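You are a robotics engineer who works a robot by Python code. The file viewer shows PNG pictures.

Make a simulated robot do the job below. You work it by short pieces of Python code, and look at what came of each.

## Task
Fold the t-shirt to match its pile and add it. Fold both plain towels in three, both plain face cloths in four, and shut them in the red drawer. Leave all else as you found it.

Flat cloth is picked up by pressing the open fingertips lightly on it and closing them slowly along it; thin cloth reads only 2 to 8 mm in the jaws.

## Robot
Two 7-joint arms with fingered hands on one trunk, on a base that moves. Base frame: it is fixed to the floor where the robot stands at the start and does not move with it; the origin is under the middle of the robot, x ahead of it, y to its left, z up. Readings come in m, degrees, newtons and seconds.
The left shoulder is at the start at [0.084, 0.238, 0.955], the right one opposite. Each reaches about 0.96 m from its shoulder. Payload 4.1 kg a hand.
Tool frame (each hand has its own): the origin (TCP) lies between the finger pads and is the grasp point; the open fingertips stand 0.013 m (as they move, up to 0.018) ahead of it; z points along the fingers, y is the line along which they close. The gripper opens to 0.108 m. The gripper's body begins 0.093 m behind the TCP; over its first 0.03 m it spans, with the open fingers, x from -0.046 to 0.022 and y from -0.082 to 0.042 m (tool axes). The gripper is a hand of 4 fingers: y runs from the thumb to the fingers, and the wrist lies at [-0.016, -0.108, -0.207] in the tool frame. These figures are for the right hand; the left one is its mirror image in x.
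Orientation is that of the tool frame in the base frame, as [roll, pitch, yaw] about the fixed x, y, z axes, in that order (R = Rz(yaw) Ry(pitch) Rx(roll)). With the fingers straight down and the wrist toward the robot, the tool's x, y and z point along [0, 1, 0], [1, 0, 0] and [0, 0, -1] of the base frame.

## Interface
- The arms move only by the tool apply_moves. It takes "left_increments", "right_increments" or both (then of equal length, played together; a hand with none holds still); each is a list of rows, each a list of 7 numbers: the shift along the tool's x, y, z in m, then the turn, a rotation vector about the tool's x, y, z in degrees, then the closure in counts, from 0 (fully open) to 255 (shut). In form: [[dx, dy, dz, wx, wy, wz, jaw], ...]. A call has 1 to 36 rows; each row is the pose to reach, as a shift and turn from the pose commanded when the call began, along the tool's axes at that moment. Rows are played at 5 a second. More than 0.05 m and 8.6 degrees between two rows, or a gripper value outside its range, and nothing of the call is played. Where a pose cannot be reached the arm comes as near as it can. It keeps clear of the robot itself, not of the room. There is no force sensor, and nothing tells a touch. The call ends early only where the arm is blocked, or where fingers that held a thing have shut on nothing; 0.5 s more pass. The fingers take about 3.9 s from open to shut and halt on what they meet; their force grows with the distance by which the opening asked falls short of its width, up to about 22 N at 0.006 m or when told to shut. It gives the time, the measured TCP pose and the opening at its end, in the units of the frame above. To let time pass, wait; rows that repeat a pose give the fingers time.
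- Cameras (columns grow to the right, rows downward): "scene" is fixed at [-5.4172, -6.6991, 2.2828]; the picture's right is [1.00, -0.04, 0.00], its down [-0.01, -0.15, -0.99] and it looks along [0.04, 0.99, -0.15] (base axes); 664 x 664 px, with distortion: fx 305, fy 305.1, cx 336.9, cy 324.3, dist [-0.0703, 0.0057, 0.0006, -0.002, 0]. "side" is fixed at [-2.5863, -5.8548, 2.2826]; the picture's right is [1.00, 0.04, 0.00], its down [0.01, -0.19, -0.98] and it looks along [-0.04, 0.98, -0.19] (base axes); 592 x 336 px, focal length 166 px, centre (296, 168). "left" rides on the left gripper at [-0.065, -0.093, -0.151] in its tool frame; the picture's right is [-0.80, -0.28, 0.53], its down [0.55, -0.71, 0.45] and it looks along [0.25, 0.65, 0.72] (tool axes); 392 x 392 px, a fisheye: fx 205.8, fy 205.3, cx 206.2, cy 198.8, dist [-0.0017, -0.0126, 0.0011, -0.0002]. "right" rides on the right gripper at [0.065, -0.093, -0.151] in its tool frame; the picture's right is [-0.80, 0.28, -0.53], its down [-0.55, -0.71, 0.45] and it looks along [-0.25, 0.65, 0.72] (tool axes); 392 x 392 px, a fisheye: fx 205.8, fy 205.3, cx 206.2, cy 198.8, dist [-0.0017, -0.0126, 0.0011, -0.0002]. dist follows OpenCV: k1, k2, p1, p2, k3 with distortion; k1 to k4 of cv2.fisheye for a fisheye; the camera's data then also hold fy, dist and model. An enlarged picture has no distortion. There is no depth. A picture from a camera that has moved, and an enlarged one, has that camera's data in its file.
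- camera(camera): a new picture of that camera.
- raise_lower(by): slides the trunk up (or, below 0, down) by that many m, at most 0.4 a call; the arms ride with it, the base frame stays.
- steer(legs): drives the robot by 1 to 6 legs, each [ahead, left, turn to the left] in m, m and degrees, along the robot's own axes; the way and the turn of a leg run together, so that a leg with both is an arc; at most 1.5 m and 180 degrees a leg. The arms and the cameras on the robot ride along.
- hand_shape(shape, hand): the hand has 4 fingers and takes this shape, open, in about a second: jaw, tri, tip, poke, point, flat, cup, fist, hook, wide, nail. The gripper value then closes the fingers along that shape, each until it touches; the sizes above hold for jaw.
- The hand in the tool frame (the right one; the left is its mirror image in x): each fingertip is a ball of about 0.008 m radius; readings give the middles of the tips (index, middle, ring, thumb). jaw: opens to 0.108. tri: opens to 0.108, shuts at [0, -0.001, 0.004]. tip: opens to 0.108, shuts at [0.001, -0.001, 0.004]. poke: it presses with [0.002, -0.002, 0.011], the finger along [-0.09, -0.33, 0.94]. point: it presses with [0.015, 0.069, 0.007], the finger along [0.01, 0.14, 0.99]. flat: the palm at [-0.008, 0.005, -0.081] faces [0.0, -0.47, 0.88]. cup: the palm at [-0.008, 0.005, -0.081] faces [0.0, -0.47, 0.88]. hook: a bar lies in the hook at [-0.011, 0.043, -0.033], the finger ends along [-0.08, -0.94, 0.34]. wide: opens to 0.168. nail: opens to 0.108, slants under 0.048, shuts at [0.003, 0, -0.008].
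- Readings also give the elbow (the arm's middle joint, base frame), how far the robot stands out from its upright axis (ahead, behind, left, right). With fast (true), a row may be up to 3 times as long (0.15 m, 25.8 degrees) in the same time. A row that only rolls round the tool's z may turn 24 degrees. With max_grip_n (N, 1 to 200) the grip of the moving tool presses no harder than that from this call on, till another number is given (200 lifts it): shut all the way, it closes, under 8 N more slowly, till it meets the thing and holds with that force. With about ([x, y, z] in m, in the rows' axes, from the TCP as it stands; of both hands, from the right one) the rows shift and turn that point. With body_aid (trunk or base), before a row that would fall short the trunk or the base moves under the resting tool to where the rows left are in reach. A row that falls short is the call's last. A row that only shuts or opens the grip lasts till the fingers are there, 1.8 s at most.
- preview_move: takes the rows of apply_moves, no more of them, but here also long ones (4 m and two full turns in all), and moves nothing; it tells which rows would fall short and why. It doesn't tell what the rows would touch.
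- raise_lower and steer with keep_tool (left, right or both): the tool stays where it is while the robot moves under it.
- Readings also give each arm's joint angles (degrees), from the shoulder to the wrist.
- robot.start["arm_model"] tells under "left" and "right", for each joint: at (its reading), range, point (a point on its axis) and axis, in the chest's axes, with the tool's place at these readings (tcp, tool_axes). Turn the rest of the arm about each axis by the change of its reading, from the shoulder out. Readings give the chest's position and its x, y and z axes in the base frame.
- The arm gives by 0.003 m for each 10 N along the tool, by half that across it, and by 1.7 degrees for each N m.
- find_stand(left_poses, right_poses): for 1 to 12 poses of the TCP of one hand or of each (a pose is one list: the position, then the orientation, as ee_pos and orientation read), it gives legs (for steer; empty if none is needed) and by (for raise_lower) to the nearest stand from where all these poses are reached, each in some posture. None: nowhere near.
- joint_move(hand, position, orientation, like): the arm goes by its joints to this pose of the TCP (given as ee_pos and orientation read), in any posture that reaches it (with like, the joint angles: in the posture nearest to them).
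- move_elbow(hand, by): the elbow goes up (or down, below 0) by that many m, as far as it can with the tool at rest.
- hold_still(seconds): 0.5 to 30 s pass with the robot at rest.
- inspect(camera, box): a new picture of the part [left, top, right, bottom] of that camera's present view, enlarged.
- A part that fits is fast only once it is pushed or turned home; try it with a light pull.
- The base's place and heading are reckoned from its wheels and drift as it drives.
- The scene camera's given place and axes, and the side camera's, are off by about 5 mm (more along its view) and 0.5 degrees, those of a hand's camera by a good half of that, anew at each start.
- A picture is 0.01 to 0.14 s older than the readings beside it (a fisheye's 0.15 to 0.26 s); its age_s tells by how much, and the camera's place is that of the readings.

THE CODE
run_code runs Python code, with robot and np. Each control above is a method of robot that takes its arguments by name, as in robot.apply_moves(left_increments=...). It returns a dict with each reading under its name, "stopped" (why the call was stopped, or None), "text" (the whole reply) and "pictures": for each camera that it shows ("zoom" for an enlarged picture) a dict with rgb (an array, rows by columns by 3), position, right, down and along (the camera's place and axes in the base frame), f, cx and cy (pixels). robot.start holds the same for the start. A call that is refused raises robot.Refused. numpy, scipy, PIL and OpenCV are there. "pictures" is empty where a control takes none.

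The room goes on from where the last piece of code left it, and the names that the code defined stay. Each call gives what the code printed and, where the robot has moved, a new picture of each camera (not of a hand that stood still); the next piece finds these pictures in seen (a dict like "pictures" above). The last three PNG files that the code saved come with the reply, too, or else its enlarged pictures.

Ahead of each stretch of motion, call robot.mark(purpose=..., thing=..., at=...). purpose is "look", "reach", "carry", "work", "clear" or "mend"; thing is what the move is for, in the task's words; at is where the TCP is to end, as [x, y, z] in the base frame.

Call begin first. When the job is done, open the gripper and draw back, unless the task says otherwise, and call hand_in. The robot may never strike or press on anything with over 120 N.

Request:
begin()

```text
The code runs in /workdir/runs/start0.
time: 0.0
left_ee_pos: [0.5736, 0.3534, 0.8644]
left_orientation: [-179.9, 0.1, 90.0]
left_finger_gap: 0.1076
left_shape: jaw
left_fingertips: [[-0.0089, 0.061, 0.0041], [0.0097, 0.0614, 0.0037], [0.0282, 0.0612, 0.0], [0.0072, -0.0611, 0.0027]]
left_joint angles: [38.9, 66.1, -9.8, 130.2, 63.1, -100.9, 50.8]
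left_elbow: [0.268, 0.563, 0.867]
right_ee_pos: [0.5593, -0.0532, 0.8323]
right_orientation: [-179.9, 0.1, 90.0]
right_finger_gap: 0.1079
right_shape: jaw
right_fingertips: [[0.0093, 0.0606, 0.0036], [-0.0101, 0.0619, 0.0038], [-0.0279, 0.0614, 0.0], [-0.0067, -0.0606, 0.0018]]
right_joint angles: [86.8, 48.4, -60.2, 113.2, -116.0, 94.2, -100.7]
right_elbow: [0.434, -0.401, 1.018]
trunk travel left (down, up): [-0.457, 0.483]
robot x, y, heading: [-0.0017, -0.0007, 0.2]
stands out: [0.66, 0.29, 0.65, 0.47]
chest position: [0.0038, 0.001, 0.9497]
chest axes: [[1.0, 0.0, -0.004], [0.0, 1.0, -0.0011], [0.004, 0.0011, 1.0]]
at 0 s; pictures: scene, right, left, side
```

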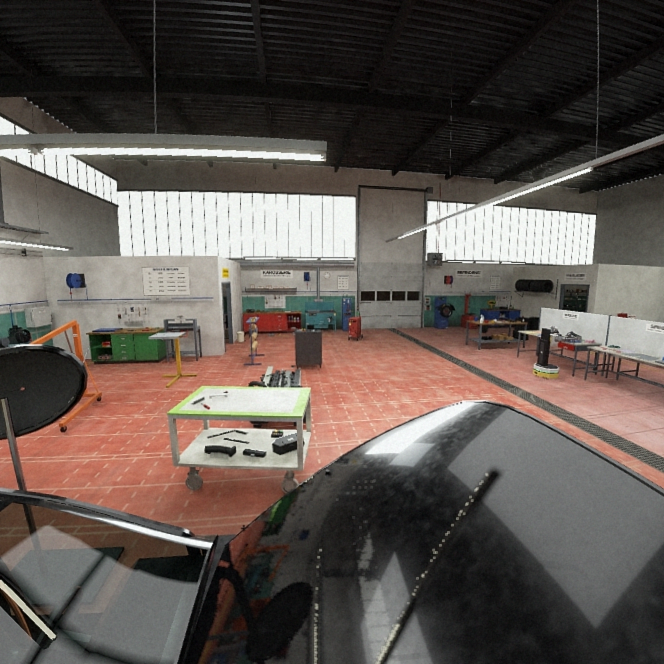

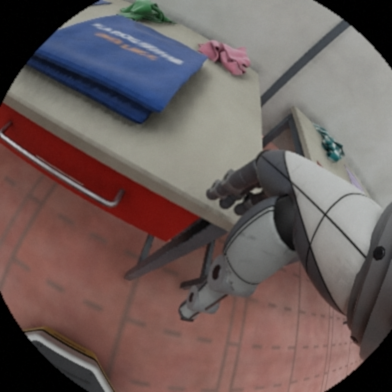

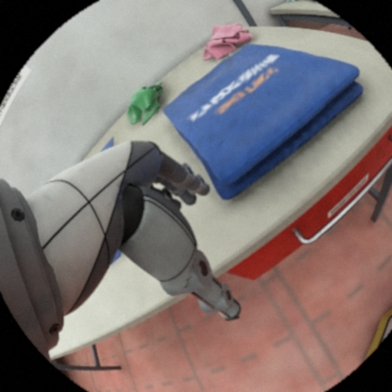

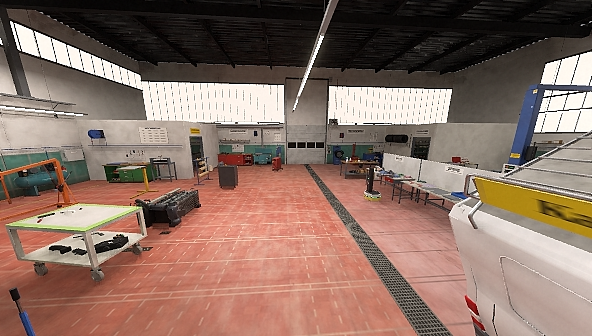

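```python
from PIL import Image
import cv2, json
print(robot.start.keys())
print(json.dumps(robot.start['arm_model'])[:3000])
def save(p,name,scale=1):
    im=Image.fromarray(p['rgb'] if isinstance(p,dict) else p)
    if scale!=1: im=im.resize((int(im.width*scale),int(im.height*scale)),Image.LANCZOS)
    im.save(name)
z1=robot.inspect(camera='scene',box=[520,290,664,400])
z2=robot.inspect(camera='side',box=[355,145,470,225])
for z in (z1,z2):
    p=z['pictures']['zoom']; print({k:(v if k!='rgb' else v.shape) for k,v in p.items()})
save(z1['pictures']['zoom'],'z1.png');save(z2['pictures']['zoom'],'z2.png')
```

```text
dict_keys(['stopped', 'text', 'time', 'left_ee_pos', 'left_orientation', 'left_finger_gap', 'left_shape', 'left_fingertips', 'left_joint angles', 'left_elbow', 'right_ee_pos', 'right_orientation', 'right_finger_gap', 'right_shape', 'right_fingertips', 'right_joint angles', 'right_elbow', 'trunk travel left (down, up)', 'robot x, y, heading', 'stands out', 'chest position', 'chest axes', 'pictures', 'arm_model'])
{"left": {"at": [38.87, 66.07, -9.78, 130.24, 63.09, -100.9, 50.83], "range": [[-66.0, 170.0], [-23.0, 147.0], [-147.0, 147.0], [2.0, 144.0], [-164.0, 164.0], [-115.0, 115.0], [-172.0, 172.0]], "point": [[0.0662, 0.1647, 0.0007], [0.0798, 0.2368, 0.0055], [0.1274, 0.3369, -0.0248], [0.265, 0.5622, -0.0809], [0.3321, 0.4974, -0.0222], [0.4572, 0.3676, 0.1266], [0.4906, 0.3676, 0.0829]], "axis": [[0.0012, -0.955, -0.2965], [0.7761, -0.1861, 0.6025], [-0.4138, -0.8713, 0.2639], [0.3371, -0.4159, -0.8446], [-0.3783, 0.7617, -0.5261], [-0.6162, -0.6313, -0.4709], [-0.6068, -0.0007, 0.7949]], "slides": [false, false, false, false, false, false, false], "tcp": [0.5667, 0.3515, -0.0797], "tool_axes": [[-0.0001, 1.0, 0.0008], [1.0, 0.0001, 0.0062], [0.0062,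 0.0008, -1.0]]}, "right": {"at": [86.78, 48.41, -60.17, 113.16, -115.96, 94.25, -100.67], "range": [[-66.0, 170.0], [-23.0, 147.0], [-147.0, 147.0], [2.0, 144.0], [-164.0, 164.0], [-115.0, 115.0], [-172.0, 172.0]], "point": [[0.0662, -0.1667, 0.0004], [0.0879, -0.2342, 0.02], [0.1859, -0.2927, 0.0327], [0.4296, -0.4026, 0.0696], [0.471, -0.3033, 0.0938], [0.4431, -0.0712, 0.0935], [0.4765, -0.0712, 0.0498]], "axis": [[-0.0012, -0.9557, 0.2945], [-0.0524, -0.294, -0.9544], [0.8534, -0.5095, 0.1102], [-0.2126, -0.1471, 0.966], [0.102, 0.9799, 0.1717], [-0.7807, 0.1858, -0.5967], [0.6073, 0.0004, -0.7945]], "slides": [false, false, false, false, false, false, false], "tcp": [0.5527, -0.0549, -0.1127], "tool_axes": [[0.0003, 1.0, 0.0007], [1.0, -0.0003, 0.0069], [0.0069, 0.0007, -1.0]]}}
{'position': array([-5.4172, -6.6991,  2.2828]), 'right': array([ 0.9993, -0.0368,  0.    ]), 'down': array([-0.0056, -0.1509, -0.9885]), 'along': array([ 0.0364,  0.9879, -0.151 ]), 'f': 1161.7, 'cx': -718.8, 'cy': 245.4, 'age_s': 0.104, 'rgb': (664, 664, 3)}
{'position': array([-2.5863, -5.8548,  2.2826]), 'right': array([0.9993, 0.0361, 0.    ]), 'down': array([ 0.0069, -0.1902, -0.9817]), 'along': array([-0.0354,  0.9811, -0.1903]), 'f': 695.3, 'cx': -193.3, 'cy': 96.6, 'age_s': 0.109, 'rgb': (336, 592, 3)}
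at 0 s; pictures: z1.png, z2.png
```

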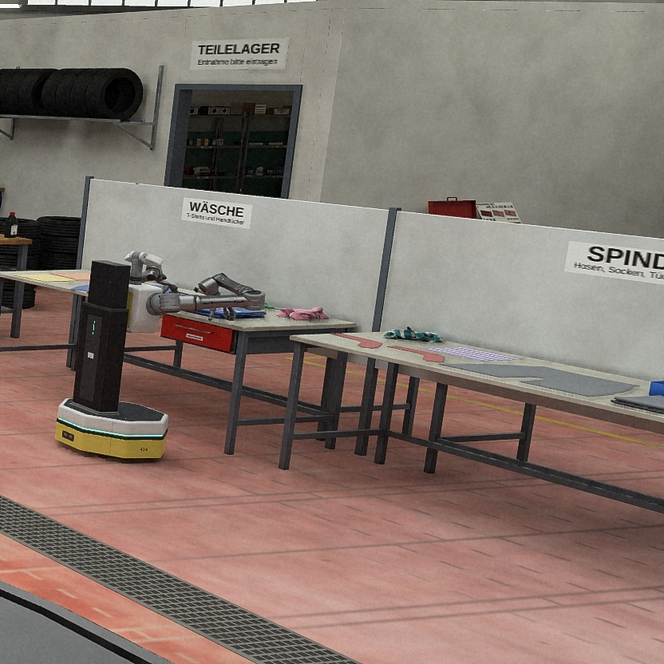

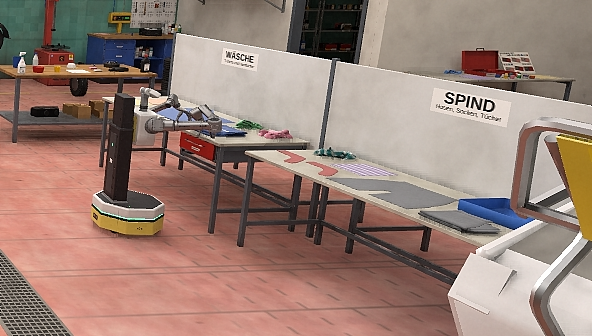

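```python
z1=robot.inspect(camera='scene',box=[505,315,565,355])
z2=robot.inspect(camera='side',box=[370,160,415,185])
z3=robot.inspect(camera='scene',box=[540,325,600,365])
for z in (z1,z2,z3):
    p=z['pictures']['zoom']; print({k:(v if k!='rgb' else v.shape) for k,v in p.items()})
save(z1['pictures']['zoom'],'z1.png',1.5);save(z2['pictures']['zoom'],'z2.png',2);save(z3['pictures']['zoom'],'z3.png',1.5)
```

```text
{'position': array([-5.4172, -6.6991,  2.2828]), 'right': array([ 0.9993, -0.0368,  0.    ]), 'down': array([-0.0056, -0.1509, -0.9885]), 'along': array([ 0.0364,  0.9879, -0.151 ]), 'f': 3035.3, 'cx': -1716.1, 'cy': 221.4, 'age_s': 0.104, 'rgb': (664, 664, 3)}
{'position': array([-2.5863, -5.8548,  2.2826]), 'right': array([0.9993, 0.0361, 0.    ]), 'down': array([ 0.0069, -0.1902, -0.9817]), 'along': array([-0.0354,  0.9811, -0.1903]), 'f': 2177.9, 'cx': -973.5, 'cy': 108.8, 'age_s': 0.109, 'rgb': (336, 592, 3)}
{'position': array([-5.4172, -6.6991,  2.2828]), 'right': array([ 0.9993, -0.0368,  0.    ]), 'down': array([-0.0056, -0.1509, -0.9885]), 'along': array([ 0.0364,  0.9879, -0.151 ]), 'f': 2904.1, 'cx': -2006.5, 'cy': 123.8, 'age_s': 0.104, 'rgb': (664, 664, 3)}
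at 0 s; pictures: z1.png, z2.png, z3.png
```

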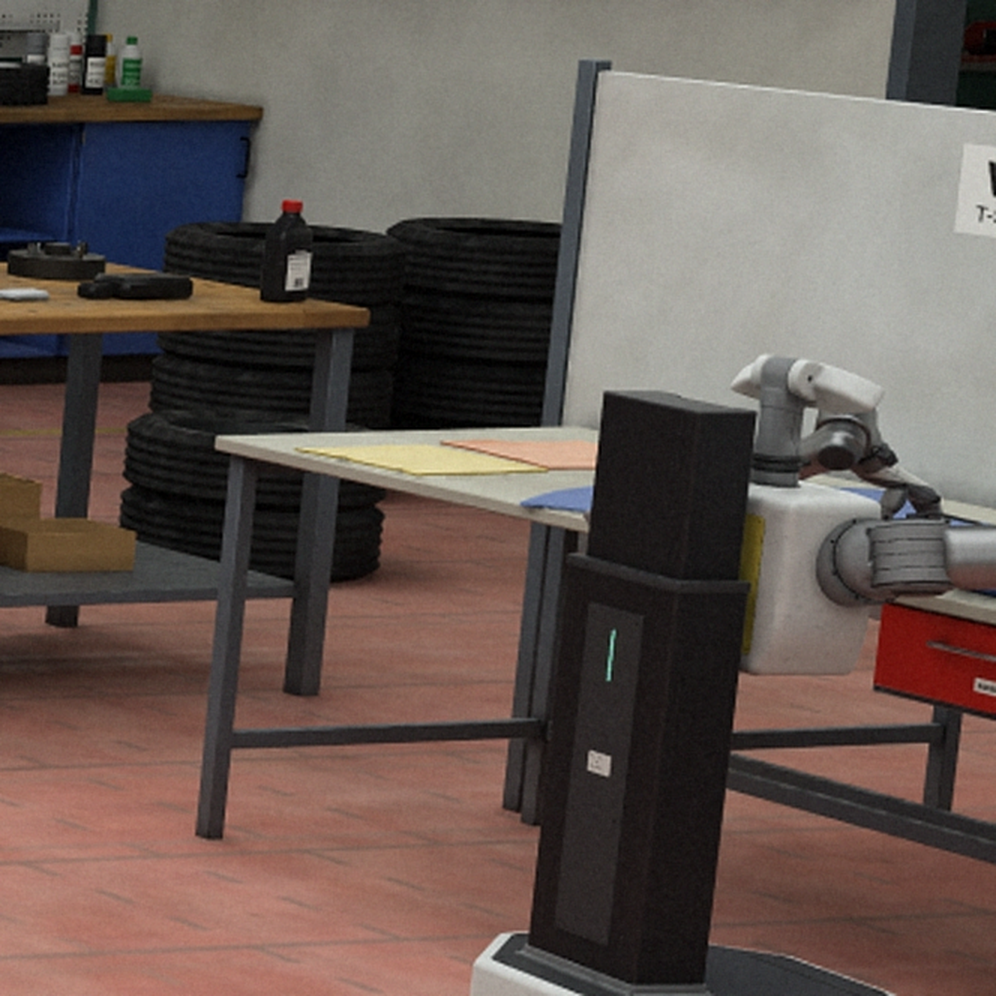

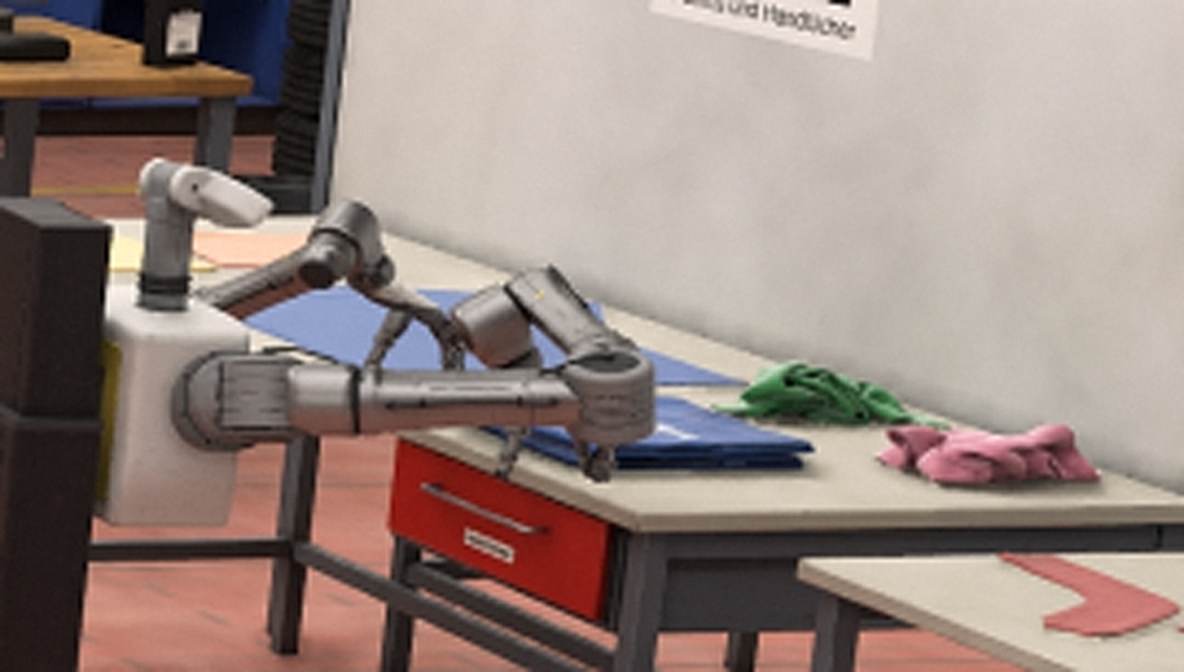

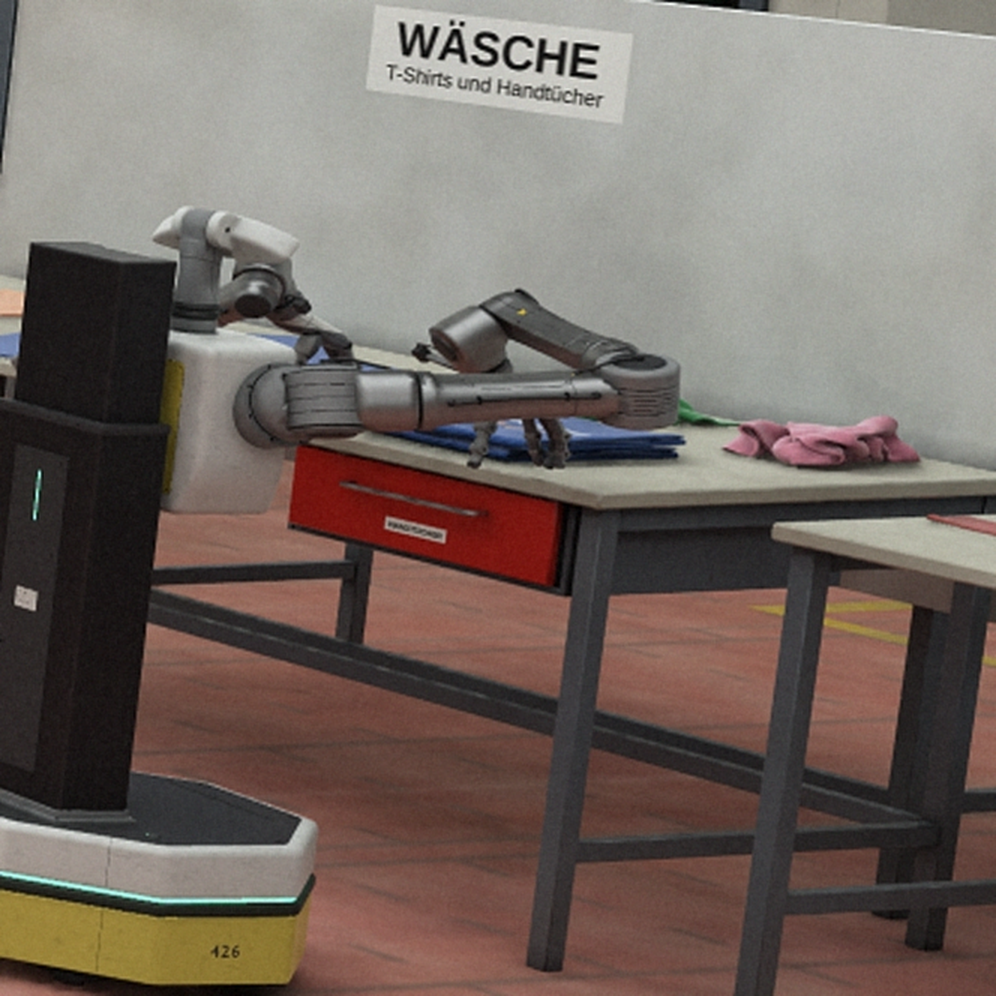

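```python
z1=robot.inspect(camera='scene',box=[575,330,635,370])
z2=robot.inspect(camera='side',box=[400,168,460,202])
save(z1['pictures']['zoom'],'z1.png',1.5);save(z2['pictures']['zoom'],'z2.png',2)
S0=robot.start['pictures']
for k,p in S0.items(): print(k,{kk:(v if kk!='rgb' else v.shape) for kk,v in p.items()})
a=np.hstack([S0['left']['rgb'],S0['right']['rgb']]); save(a,'z3.png',2)
```

```text
scene {'position': array([-5.4172, -6.6991,  2.2828]), 'right': array([ 0.9993, -0.0368,  0.    ]), 'down': array([-0.0056, -0.1509, -0.9885]), 'along': array([ 0.0364,  0.9879, -0.151 ]), 'f': 305.0, 'cx': 336.9, 'cy': 324.3, 'fy': 305.1, 'dist': array([-0.0703,  0.0057,  0.0006, -0.002 ,  0.    ]), 'model': 'radial', 'age_s': 0.104, 'rgb': (664, 664, 3)}
right {'position': array([0.4667, 0.0118, 0.9839]), 'right': array([ 0.2815, -0.7975,  0.5336]), 'down': array([-0.7072, -0.5483, -0.4464]), 'along': array([ 0.6485, -0.2518, -0.7183]), 'f': 205.8, 'cx': 206.2, 'cy': 198.8, 'fy': 205.3, 'dist': array([-0.0017, -0.0126,  0.0011, -0.0002]), 'model': 'fisheye', 'age_s': 0.216, 'rgb': (392, 392, 3)}
left {'position': array([0.4804, 0.2886, 1.0153]), 'right': array([-0.2854, -0.798 , -0.5307]), 'down': array([-0.7049,  0.55  , -0.4479]), 'along': array([ 0.6493,  0.2464, -0.7196]), 'f': 205.8, 'cx': 206.2, 'cy': 198.8, 'fy': 205.3, 'dist': array([-0.0017, -0.0126,  0.0011, -0.0002]), 'model': 'fisheye', 'age_s': 0.204, 'rgb': (392, 392, 3)}
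side {'position': array([-2.5863, -5.8548,  2.2826]), 'right': array([0.9993, 0.0361, 0.    ]), 'down': array([ 0.0069, -0.1902, -0.9817]), 'along': array([-0.0354,  0.9811, -0.1903]), 'f': 165.5, 'cx': 296.0, 'cy': 168.0, 'age_s': 0.109, 'rgb': (336, 592, 3)}
at 0 s; pictures: z1.png, z2.png, z3.png
```

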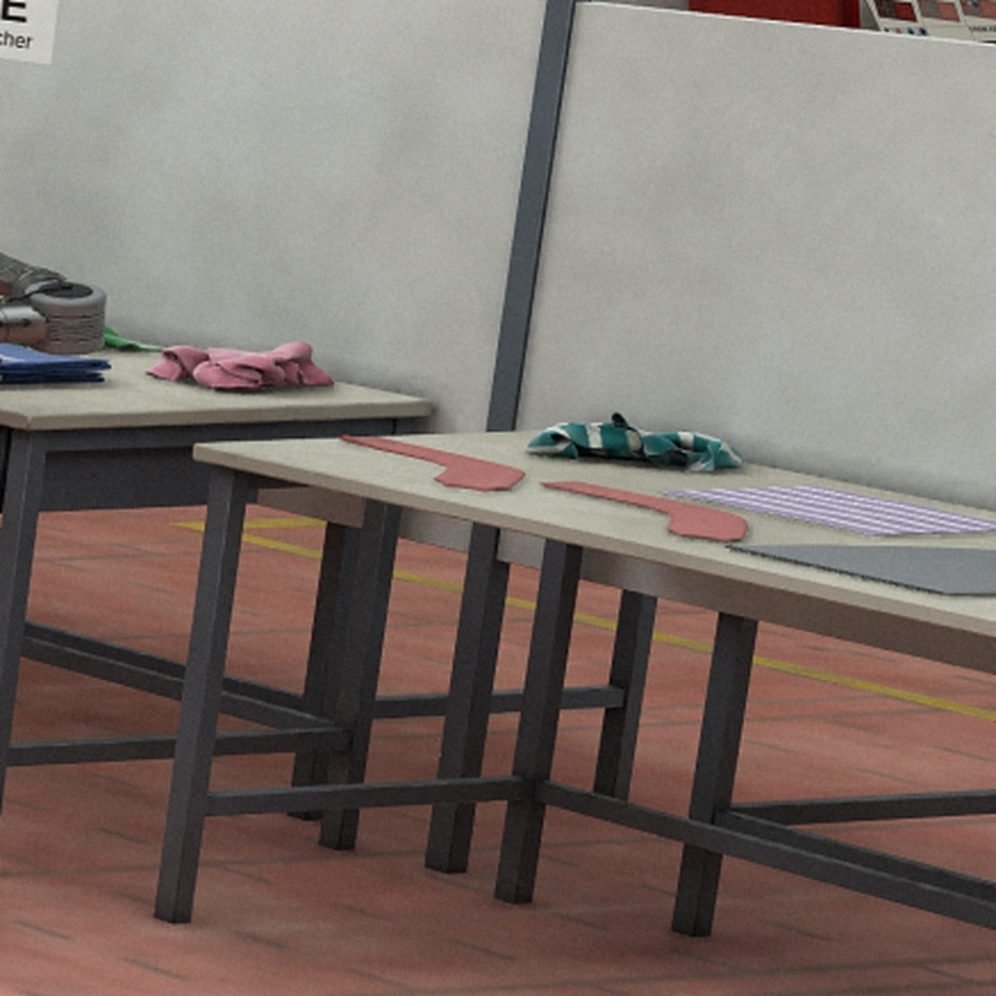

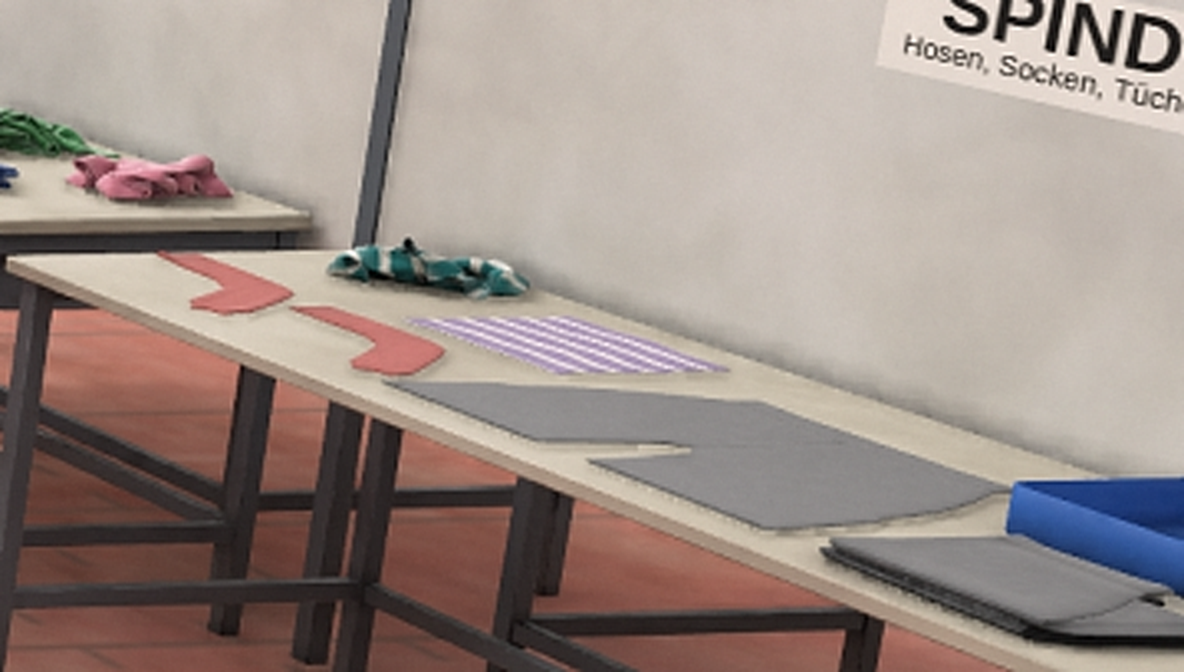

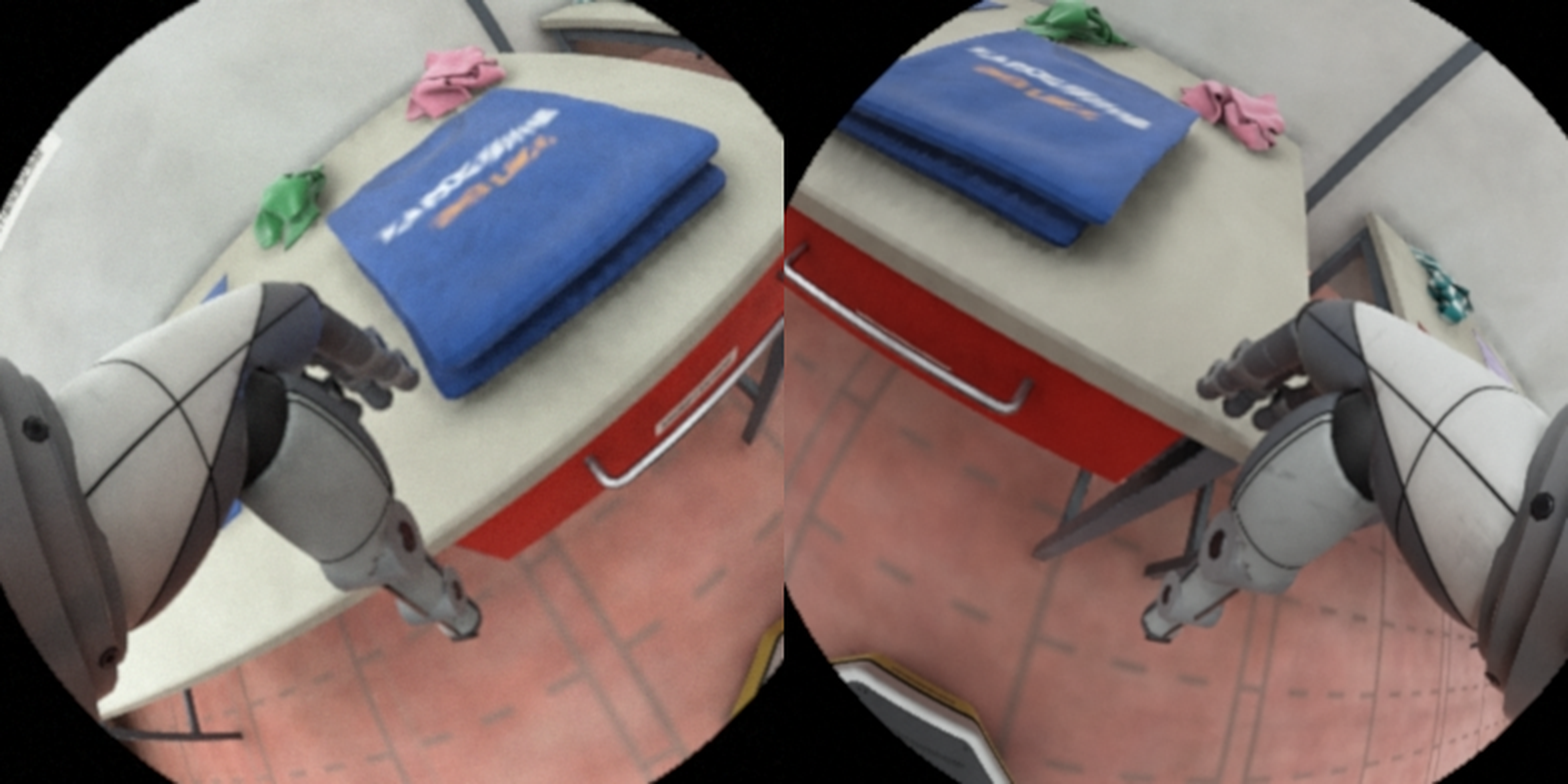

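```python
from scipy.spatial.transform import Rotation as Rot
def cam_R(p): return np.array([p['right'],p['down'],p['along']],float)
def proj(p,P):
    P=np.atleast_2d(np.asarray(P,float)); c=(P-np.asarray(p['position']))@cam_R(p).T
    f=p['f']; fy=p.get('fy',f); m=p.get('model')
    if m=='fisheye':
        r=np.hypot(c[:,0],c[:,1])+1e-12; th=np.arctan2(r,c[:,2]); k=p['dist']
        td=th*(1+k[0]*th**2+k[1]*th**4+k[2]*th**6+k[3]*th**8)
        x=c[:,0]/r*td; y=c[:,1]/r*td
    else:
        x=c[:,0]/c[:,2]; y=c[:,1]/c[:,2]
        if m=='radial':
            k1,k2,p1,p2,k3=p['dist']; r2=x*x+y*y; d=1+k1*r2+k2*r2**2+k3*r2**3
            x,y=x*d+2*p1*x*y+p2*(r2+2*x*x), y*d+p1*(r2+2*y*y)+2*p2*x*y
    return np.stack([f*x+p['cx'],fy*y+p['cy']],1)
def ray(p,uv):
    u,v=uv; f=p['f']; fy=p.get('fy',f); m=p.get('model')
    x=(u-p['cx'])/f; y=(v-p['cy'])/fy
    if m=='fisheye':
        td=np.hypot(x,y)+1e-12; th=td; k=p['dist']
        for _ in range(30):
            th=th-(th*(1+k[0]*th**2+k[1]*th**4+k[2]*th**6+k[3]*th**8)-td)/(1+3*k[0]*th**2+5*k[1]*th**4+7*k[2]*th**6+9*k[3]*th**8)
        d=np.array([np.sin(th)*x/td,np.sin(th)*y/td,np.cos(th)])
    elif m=='radial':
        q=cv2.undistortPoints(np.array([[[u,v]]],float),np.array([[f,0,p['cx']],[0,fy,p['cy']],[0,0,1]]),np.asarray(p['dist'],float))[0,0]
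        d=np.array([q[0],q[1],1])
    else: d=np.array([x,y,1.])
    d=cam_R(p).T@d
    return np.asarray(p['position'],float),d/np.linalg.norm(d)
def onz(p,uv,z):
    o,d=ray(p,uv); return o+d*(z-o[2])/d[2]
def tri(*obs):
    A=np.zeros((3,3)); b=np.zeros(3); rs=[ray(p,uv) for p,uv in obs]
    for o,d in rs:
        M=np.eye(3)-np.outer(d,d); A+=M; b+=M@o
    X=np.linalg.solve(A,b)
    return X,[round(float(np.linalg.norm(np.cross(X-o,d))),4) for o,d in rs]
np.set_printoptions(precision=4,suppress=True,linewidth=160)
L,Rr=S0['left'],S0['right']
def l(u,v): return (L,((u+.5)/2-.5,(v+.5)/2-.5))
def r(u,v): return (Rr,((u-784+.5)/2-.5,(v+.5)/2-.5))
print('pile near right top',tri(l(716,140),r(1105,222)))
print('pile near right low',tri(l(724,180),r(1070,244)))
print('pile far right',tri(l(497,89),r(1198,118)))
print('handle left post',tri(l(592,460),r(805,243)))
print('handle left bend',tri(l(610,485),r(787,268)))
print('pink',tri(l(455,85),r(1235,115)))
print('green',tri(l(290,205),r(1075,25)))
print('K',tri(l(385,238),r(972,50)))
print('E',tri(l(553,113),r(1148,125)))
```

```text
pile near right top (array([0.6754, 0.0565, 0.8402]), [0.0025, 0.0025])
pile near right low (array([0.6636, 0.0679, 0.8165]), [0.0003, 0.0003])
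pile far right (array([0.9807, 0.0922, 0.8406]), [0.0041, 0.0041])
handle left post (array([0.5916, 0.2779, 0.7318]), [0.002, 0.002])
handle left bend (array([0.5692, 0.2761, 0.7238]), [0.0008, 0.0008])
pink (array([1.184 , 0.0769, 0.8218]), [0.0005, 0.0005])
green (array([1.1968, 0.4323, 0.8179]), [0.001, 0.001])
K (array([0.8117, 0.3155, 0.8413]), [0.0022, 0.0022])
E (array([0.8387, 0.106 , 0.8433]), [0.0006, 0.0006])
at 0 s; pictures: none, as the robot has not moved
```

```python
from PIL import ImageDraw
def topview(p,x0,x1,y0,y1,z,res=0.002,grid=0.1,marks=None):
    # picture up = +x, picture right = -y
    xs=np.arange(x1,x0,-res); ys=np.arange(y1,y0,-res)
    X,Y=np.meshgrid(xs,ys,indexing='ij')
    P=np.stack([X.ravel(),Y.ravel(),np.full(X.size,z)],1)
    uv=proj(p,P).astype(np.float32)
    c=(P-np.asarray(p['position']))@cam_R(p).T
    bad=c[:,2]<(-0.1*np.linalg.norm(c,axis=1) if p.get('model')=='fisheye' else 0.01)
    uv[bad]=-100
    im=cv2.remap(p['rgb'],uv[:,0].reshape(X.shape),uv[:,1].reshape(X.shape),cv2.INTER_CUBIC)
    if grid:
        I=Image.fromarray(im); d=ImageDraw.Draw(I,'RGBA')
        for gx in np.arange(np.ceil(x0/grid-1e-6)*grid,x1,grid):
            r_=(x1-gx)/res; d.line([(0,r_),(I.width,r_)],fill=(255,255,255,70)); d.text((2,r_-11),'%.2f'%gx,fill=(255,255,0,255),stroke_width=1,stroke_fill=(0,0,0,255))
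        for gy in np.arange(np.ceil(y0/grid-1e-6)*grid,y1,grid):
            c_=(y1-gy)/res; d.line([(c_,0),(c_,I.height)],fill=(255,255,255,70)); d.text((c_+2,2),'%.2f'%gy,fill=(0,255,255,255),stroke_width=1,stroke_fill=(0,0,0,255))
        for m in (marks or []):
            c_=(y1-m[1])/res; r_=(x1-m[0])/res; d.ellipse([c_-3,r_-3,c_+3,r_+3],outline=(255,0,0,255))
        im=np.array(I)
    return im
zs=robot.inspect(camera='side',box=[368,160,414,186])['pictures']['zoom']
zc=robot.inspect(camera='scene',box=[510,315,600,365])['pictures']['zoom']
a=topview(zs,0.4,1.5,-0.4,2.8,0.80,res=0.0025)
b=topview(zc,0.4,1.5,-0.4,2.8,0.80,res=0.0025)
save(np.vstack([a,b]),'z1.png')
a=topview(L,0.4,1.5,-0.4,1.0,0.80,res=0.002); b=topview(Rr,0.4,1.5,-0.4,1.0,0.80,res=0.002)
save(np.hstack([a,b]),'z2.png')
save(zs,'z3.png',2)
```

```text
at 0 s; pictures: z1.png, z2.png, z3.png
```

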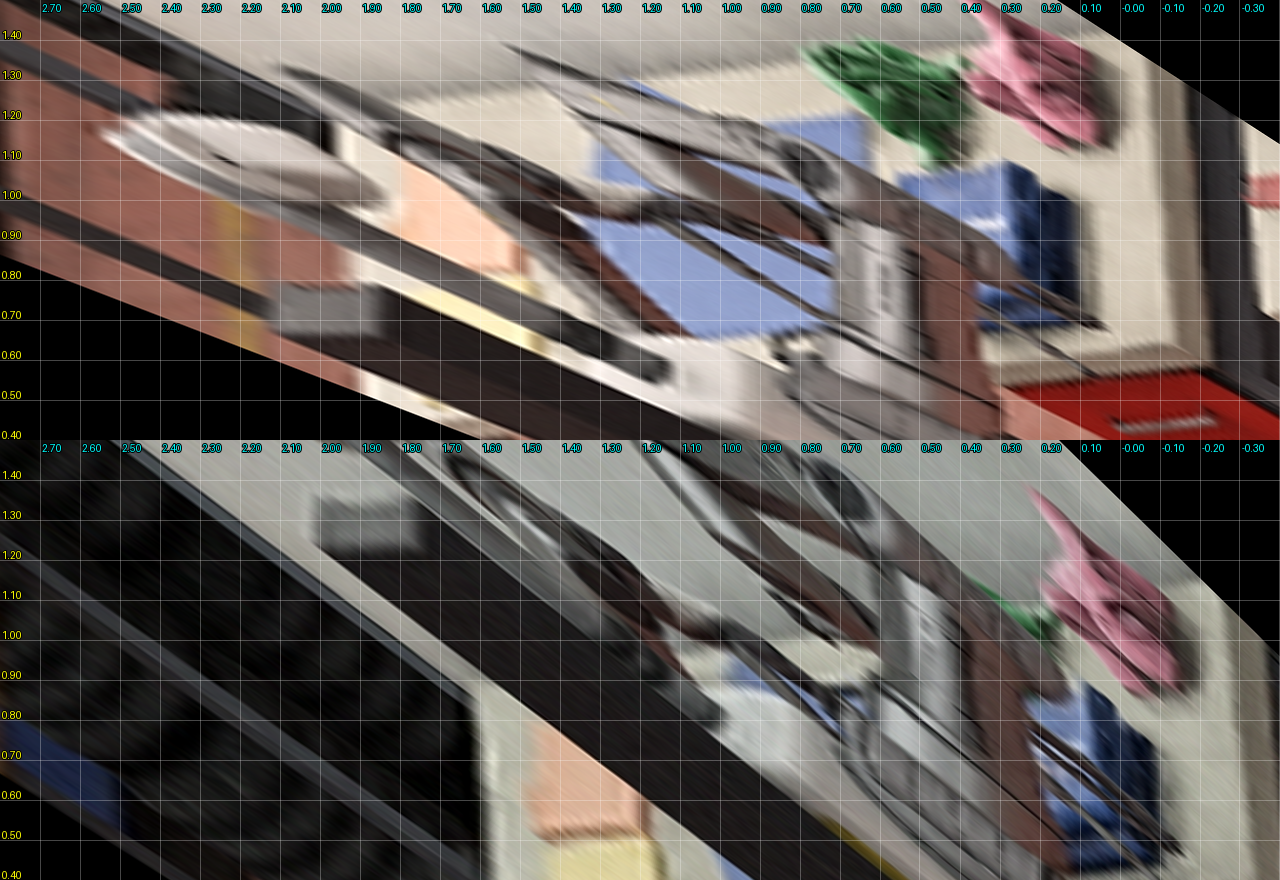

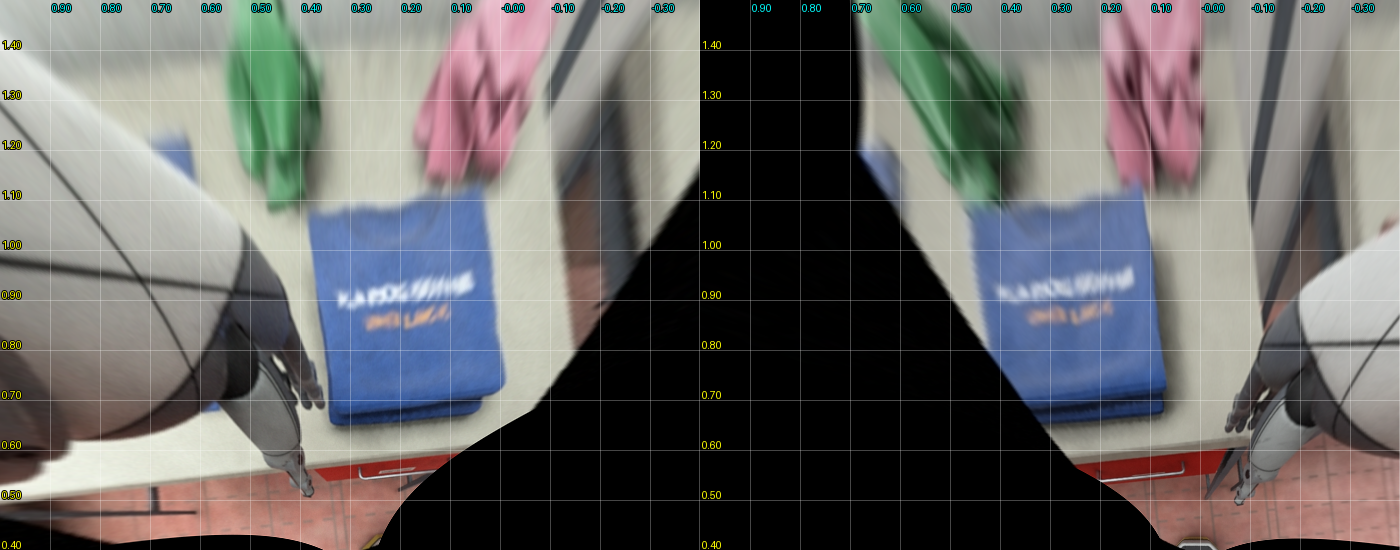

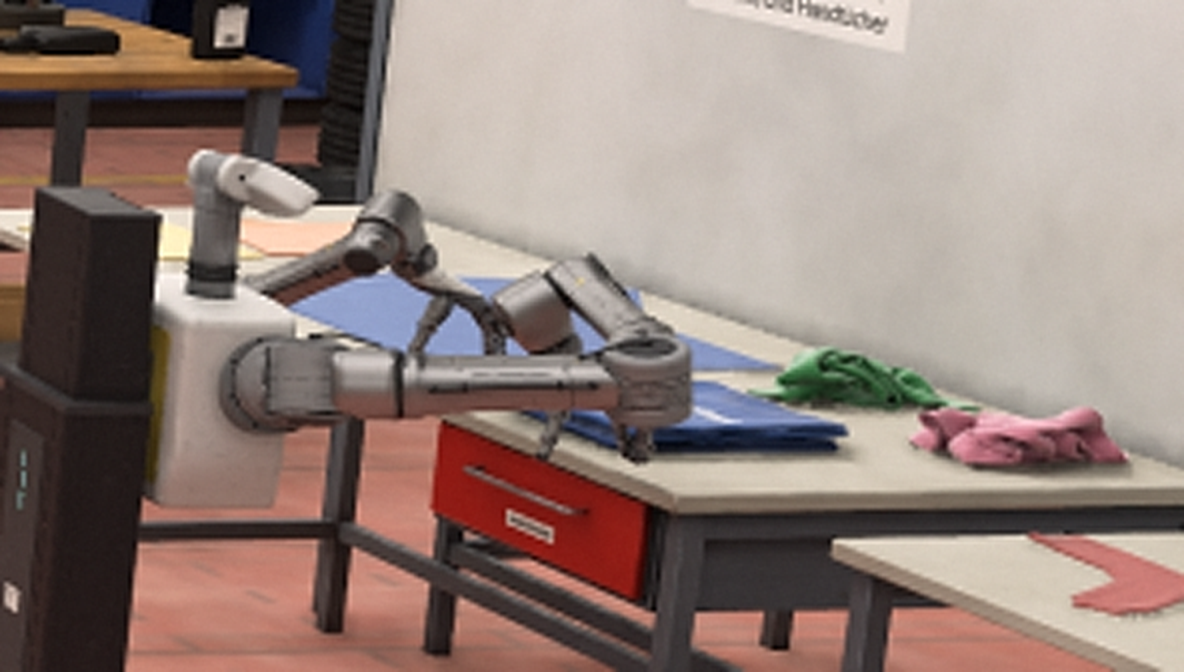

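```python
def zoom(cam,box): return robot.inspect(camera=cam,box=[int(b) for b in box])['pictures']['zoom']
zl=zoom('left',[150,20,380,250]); zr=zoom('right',[20,0,220,200])
for p in (zl,zr): print({k:(v if k!='rgb' else v.shape) for k,v in p.items()})
save(np.hstack([zl['rgb'],zr['rgb']]),'z1.png',2)
zl2=zoom('left',[190,130,280,220]); zr2=zoom('right',[110,50,210,150])
save(np.hstack([zl2['rgb'],zr2['rgb']]),'z2.png',2)
zl3=zoom('left',[110,70,180,140]); zr3=zoom('right',[190,20,260,90])
save(np.hstack([zl3['rgb'],zr3['rgb']]),'z3.png',2)
```

```text
{'position': array([0.4804, 0.2886, 1.0153]), 'right': array([-0.2854, -0.798 , -0.5307]), 'down': array([-0.7049,  0.55  , -0.4479]), 'along': array([ 0.6493,  0.2464, -0.7196]), 'f': 154.4, 'cx': 60.7, 'cy': 330.9, 'age_s': 0.204, 'rgb': (392, 392, 3)}
{'position': array([0.4667, 0.0118, 0.9839]), 'right': array([ 0.2815, -0.7975,  0.5336]), 'down': array([-0.7072, -0.5483, -0.4464]), 'along': array([ 0.6485, -0.2518, -0.7183]), 'f': 174.4, 'cx': 373.8, 'cy': 373.8, 'age_s': 0.216, 'rgb': (392, 392, 3)}
at 0 s; pictures: z1.png, z2.png, z3.png
```

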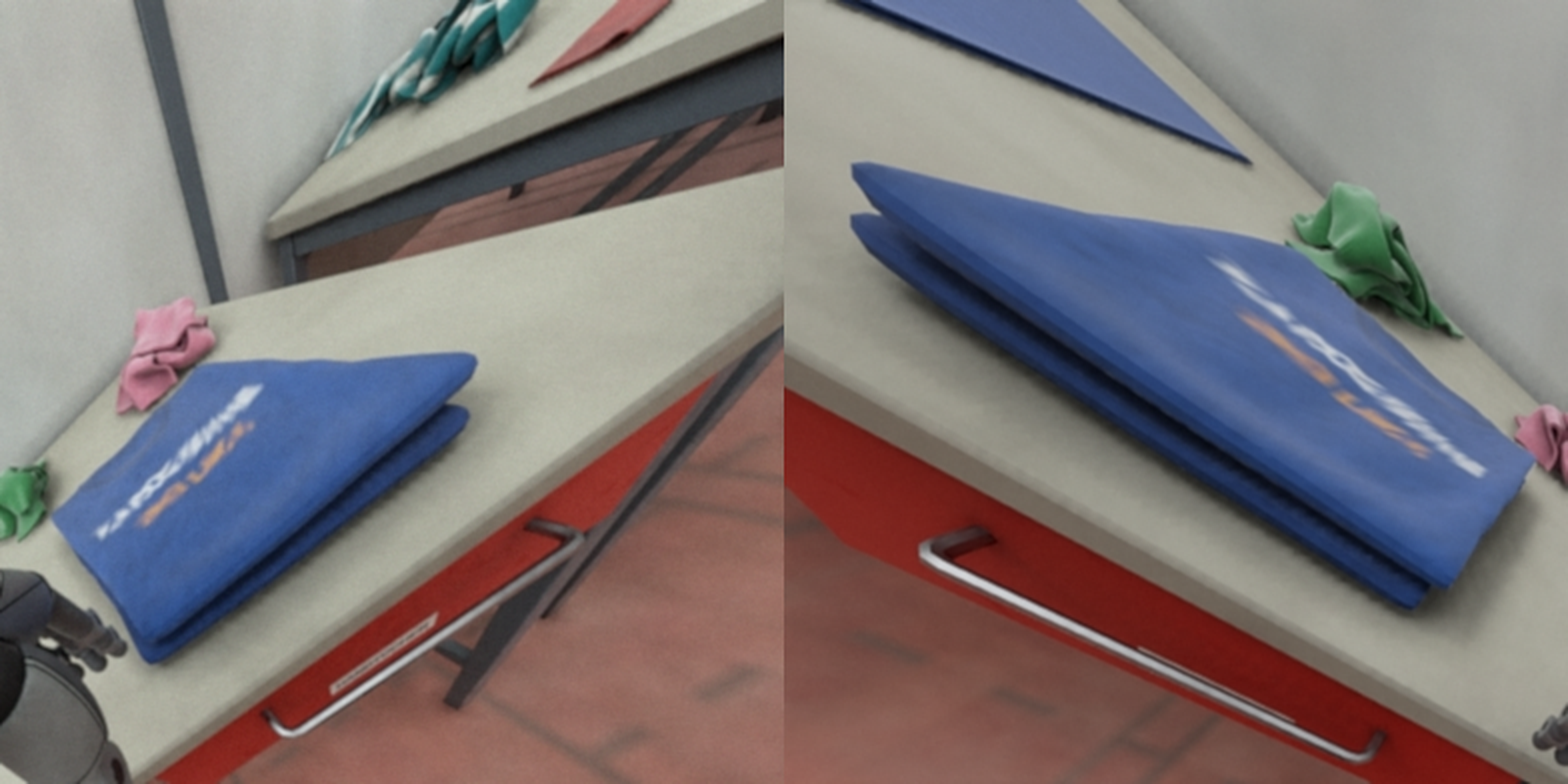

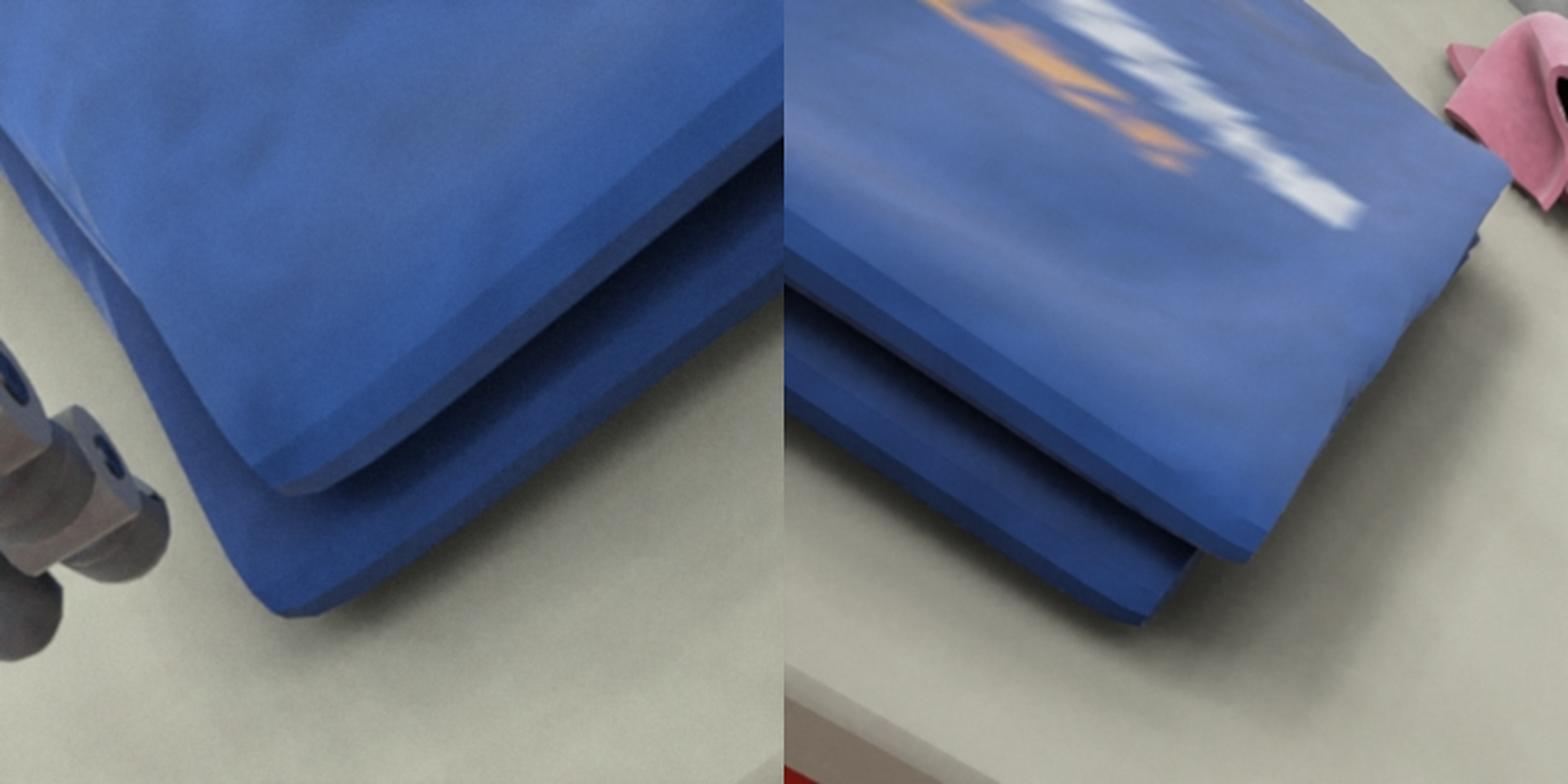

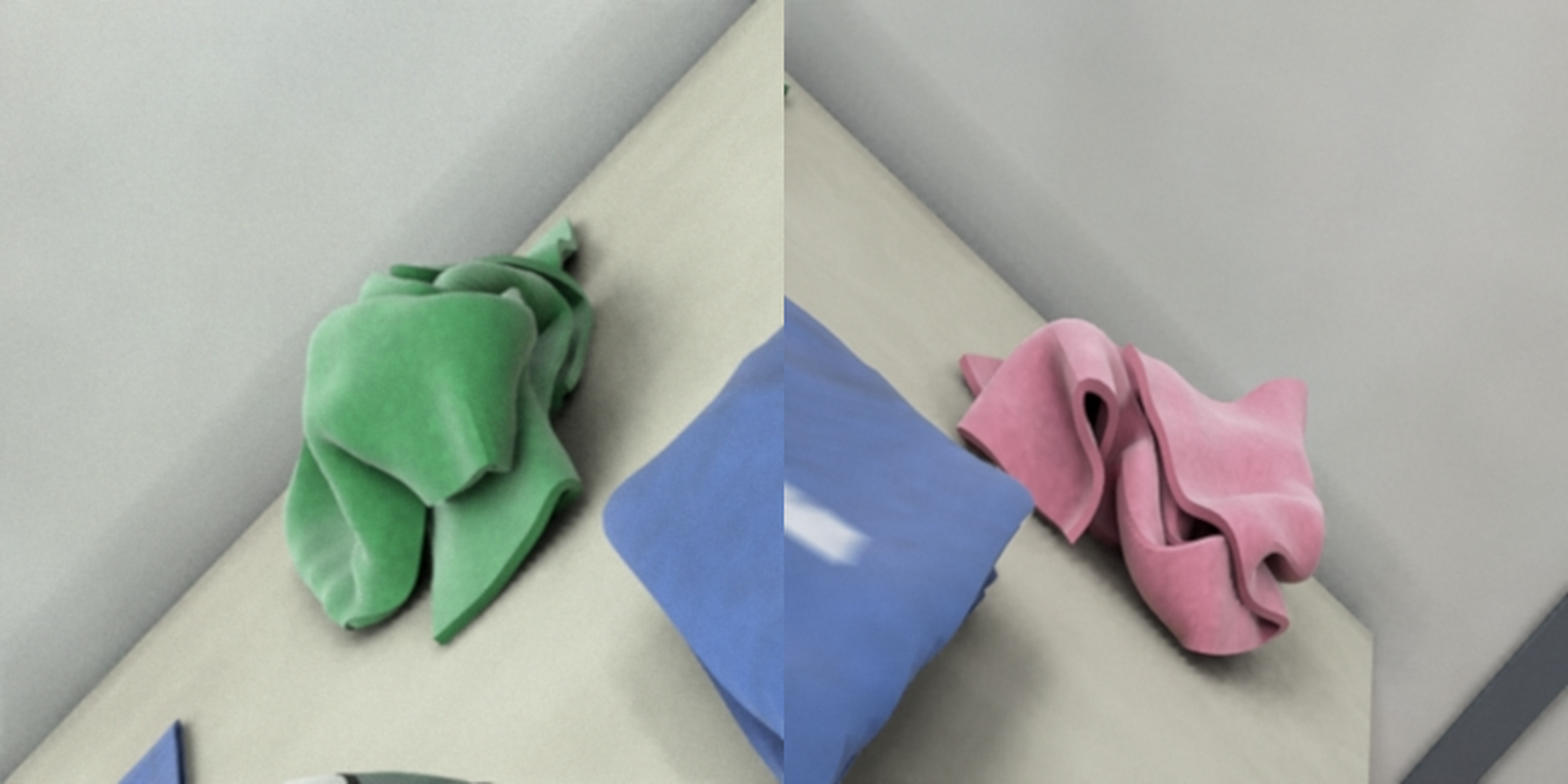

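```python
def A(p,u,v,s=2,off=0): return (p,((u-off+.5)/s-.5,(v+.5)/s-.5))
print('sleeve corner',tri(A(zl3,179,721),A(zr,1251,162,off=784)))
print('handle L base',tri(A(zl,268,714),A(zr,985,537,off=784)))
print('handle R base',tri(A(zl,531,524),A(zr,1378,737,off=784)))
print('handle L bend',tri(A(zl,286,734),A(zr,928,551,off=784)))
print('handle R bend',tri(A(zl,580,538),A(zr,1362,756,off=784)))
print('pile top NL',tri(A(zl2,280,485),A(zr,853,170,off=784)))
print('pile low NL',tri(A(zl2,290,615),A(zr,852,222,off=784)))
print('pile top NR',tri(A(zl,476,362),A(zr2,1248,555,off=784)))
print('pile low NR',tri(A(zl,468,415),A(zr2,1145,618,off=784)))
print('pile top FR',tri(A(zl,203,364),A(zr3,1032,500,off=784)))
print('pile top FL',tri(A(zl3,605,510),A(zr,1290,246,off=784)))
print('green tip far',tri(A(zl3,568,220),A(zr,1461,336,off=784)))
def mosaic(cam,cur,x0,x1,y0,y1,z,res=0.001,tile=70,grid=0.05,marks=None,T=None):
    # high-res plan view from enlarged tiles. T: optional (origin,heading) frame for the plan
    xs=np.arange(x1,x0,-res); ys=np.arange(y1,y0,-res)
    X,Y=np.meshgrid(xs,ys,indexing='ij')
    P=np.stack([X.ravel(),Y.ravel(),np.full(X.size,z)],1)
    if T is not None: P=T(P)
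    uv=proj(cur,P); H,W=cur['rgb'].shape[:2]
    c=(P-np.asarray(cur['position']))@cam_R(cur).T
    ang=np.degrees(np.arccos(c[:,2]/np.linalg.norm(c,axis=1)))
    ok=(uv[:,0]>=0)&(uv[:,0]<W)&(uv[:,1]>=0)&(uv[:,1]<H)&(ang<68)
    out=np.zeros((X.size,3),np.uint8)
    n=int(np.ceil(W/tile)); t=W/n
    idx=(np.floor(uv[:,0]/t)*100+np.floor(uv[:,1]/t)).astype(int); cnt=0
    for k in np.unique(idx[ok]):
        m=ok&(idx==k); q=uv[m]
        b=[max(0,np.floor(q[:,0].min())-2),max(0,np.floor(q[:,1].min())-2),min(W,np.ceil(q[:,0].max())+2),min(H,np.ceil(q[:,1].max())+2)]
        for j,lim in ((0,W),(1,H)):
            if b[j+2]-b[j]<40:
                mid=(b[j]+b[j+2])/2; b[j]=max(0,min(lim-40,mid-20)); b[j+2]=b[j]+40
        try: zp=zoom(cam,b)
        except Exception as e: continue
        cnt+=1
        w=proj(zp,P[m]).astype(np.float32); N=len(w); pad=(-N)%1000
        w=np.vstack([w,np.zeros((pad,2),np.float32)]).reshape(-1,1000,2)
        out[m]=cv2.remap(zp['rgb'],w[...,0],w[...,1],cv2.INTER_LINEAR).reshape(-1,3)[:N]
    im=out.reshape(X.shape+(3,))
    return addgrid(im,x0,x1,y0,y1,res,grid,marks) if grid else im
def addgrid(im,x0,x1,y0,y1,res,grid=0.05,marks=None):
    I=Image.fromarray(im.copy()); d=ImageDraw.Draw(I,'RGBA')
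    for gx in np.arange(np.ceil(x0/grid-1e-6)*grid,x1,grid):
        r_=(x1-gx)/res; d.line([(0,r_),(I.width,r_)],fill=(255,255,255,50)); d.text((2,r_-11),'%.2f'%gx,fill=(255,255,0,255),stroke_width=1,stroke_fill=(0,0,0,255))
    for gy in np.arange(np.ceil(y0/grid-1e-6)*grid,y1,grid):
        c_=(y1-gy)/res; d.line([(c_,0),(c_,I.height)],fill=(255,255,255,50)); d.text((c_+2,2),'%.2f'%gy,fill=(0,255,255,255),stroke_width=1,stroke_fill=(0,0,0,255))
    for m in (marks or []):
        c_=(y1-m[1])/res; r_=(x1-m[0])/res; d.ellipse([c_-4,r_-4,c_+4,r_+4],outline=(255,0,0,255),width=2)
    return np.array(I)
import time
t0=time.time()
a=mosaic('left',L,0.45,1.45,-0.25,0.75,0.80,res=0.0014,tile=100,grid=0.1)
b=mosaic('right',Rr,0.45,1.45,-0.25,0.75,0.80,res=0.0014,tile=100,grid=0.1)
print(time.time()-t0)
save(np.hstack([a,b]),'z1.png')
```

```text
sleeve corner (array([1.2078, 0.6155, 0.8015]), [0.0009, 0.0009])
handle L base (array([0.5917, 0.2776, 0.7268]), [0.0018, 0.0018])
handle R base (array([0.6153, 0.0435, 0.7311]), [0.0014, 0.0014])
handle L bend (array([0.5682, 0.2755, 0.7289]), [0.0012, 0.0012])
handle R bend (array([0.5896, 0.0432, 0.7352]), [0.0015, 0.0015])
pile top NL (array([0.6437, 0.3214, 0.8404]), [0.0016, 0.0016])
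pile low NL (array([0.6408, 0.3334, 0.8188]), [0.0023, 0.0023])
pile top NR (array([0.6743, 0.0555, 0.8404]), [0.0024, 0.0024])
pile low NR (array([0.6614, 0.0669, 0.819 ]), [0.0019, 0.0019])
pile top FR (array([0.9798, 0.0919, 0.8439]), [0.0017, 0.0017])
pile top FL (array([0.9408, 0.3625, 0.8427]), [0.0025, 0.0025])
green tip far (array([1.3271, 0.3481, 0.8059]), [0.0027, 0.0027])
9.259865045547485
at 0 s; pictures: z1.png
```

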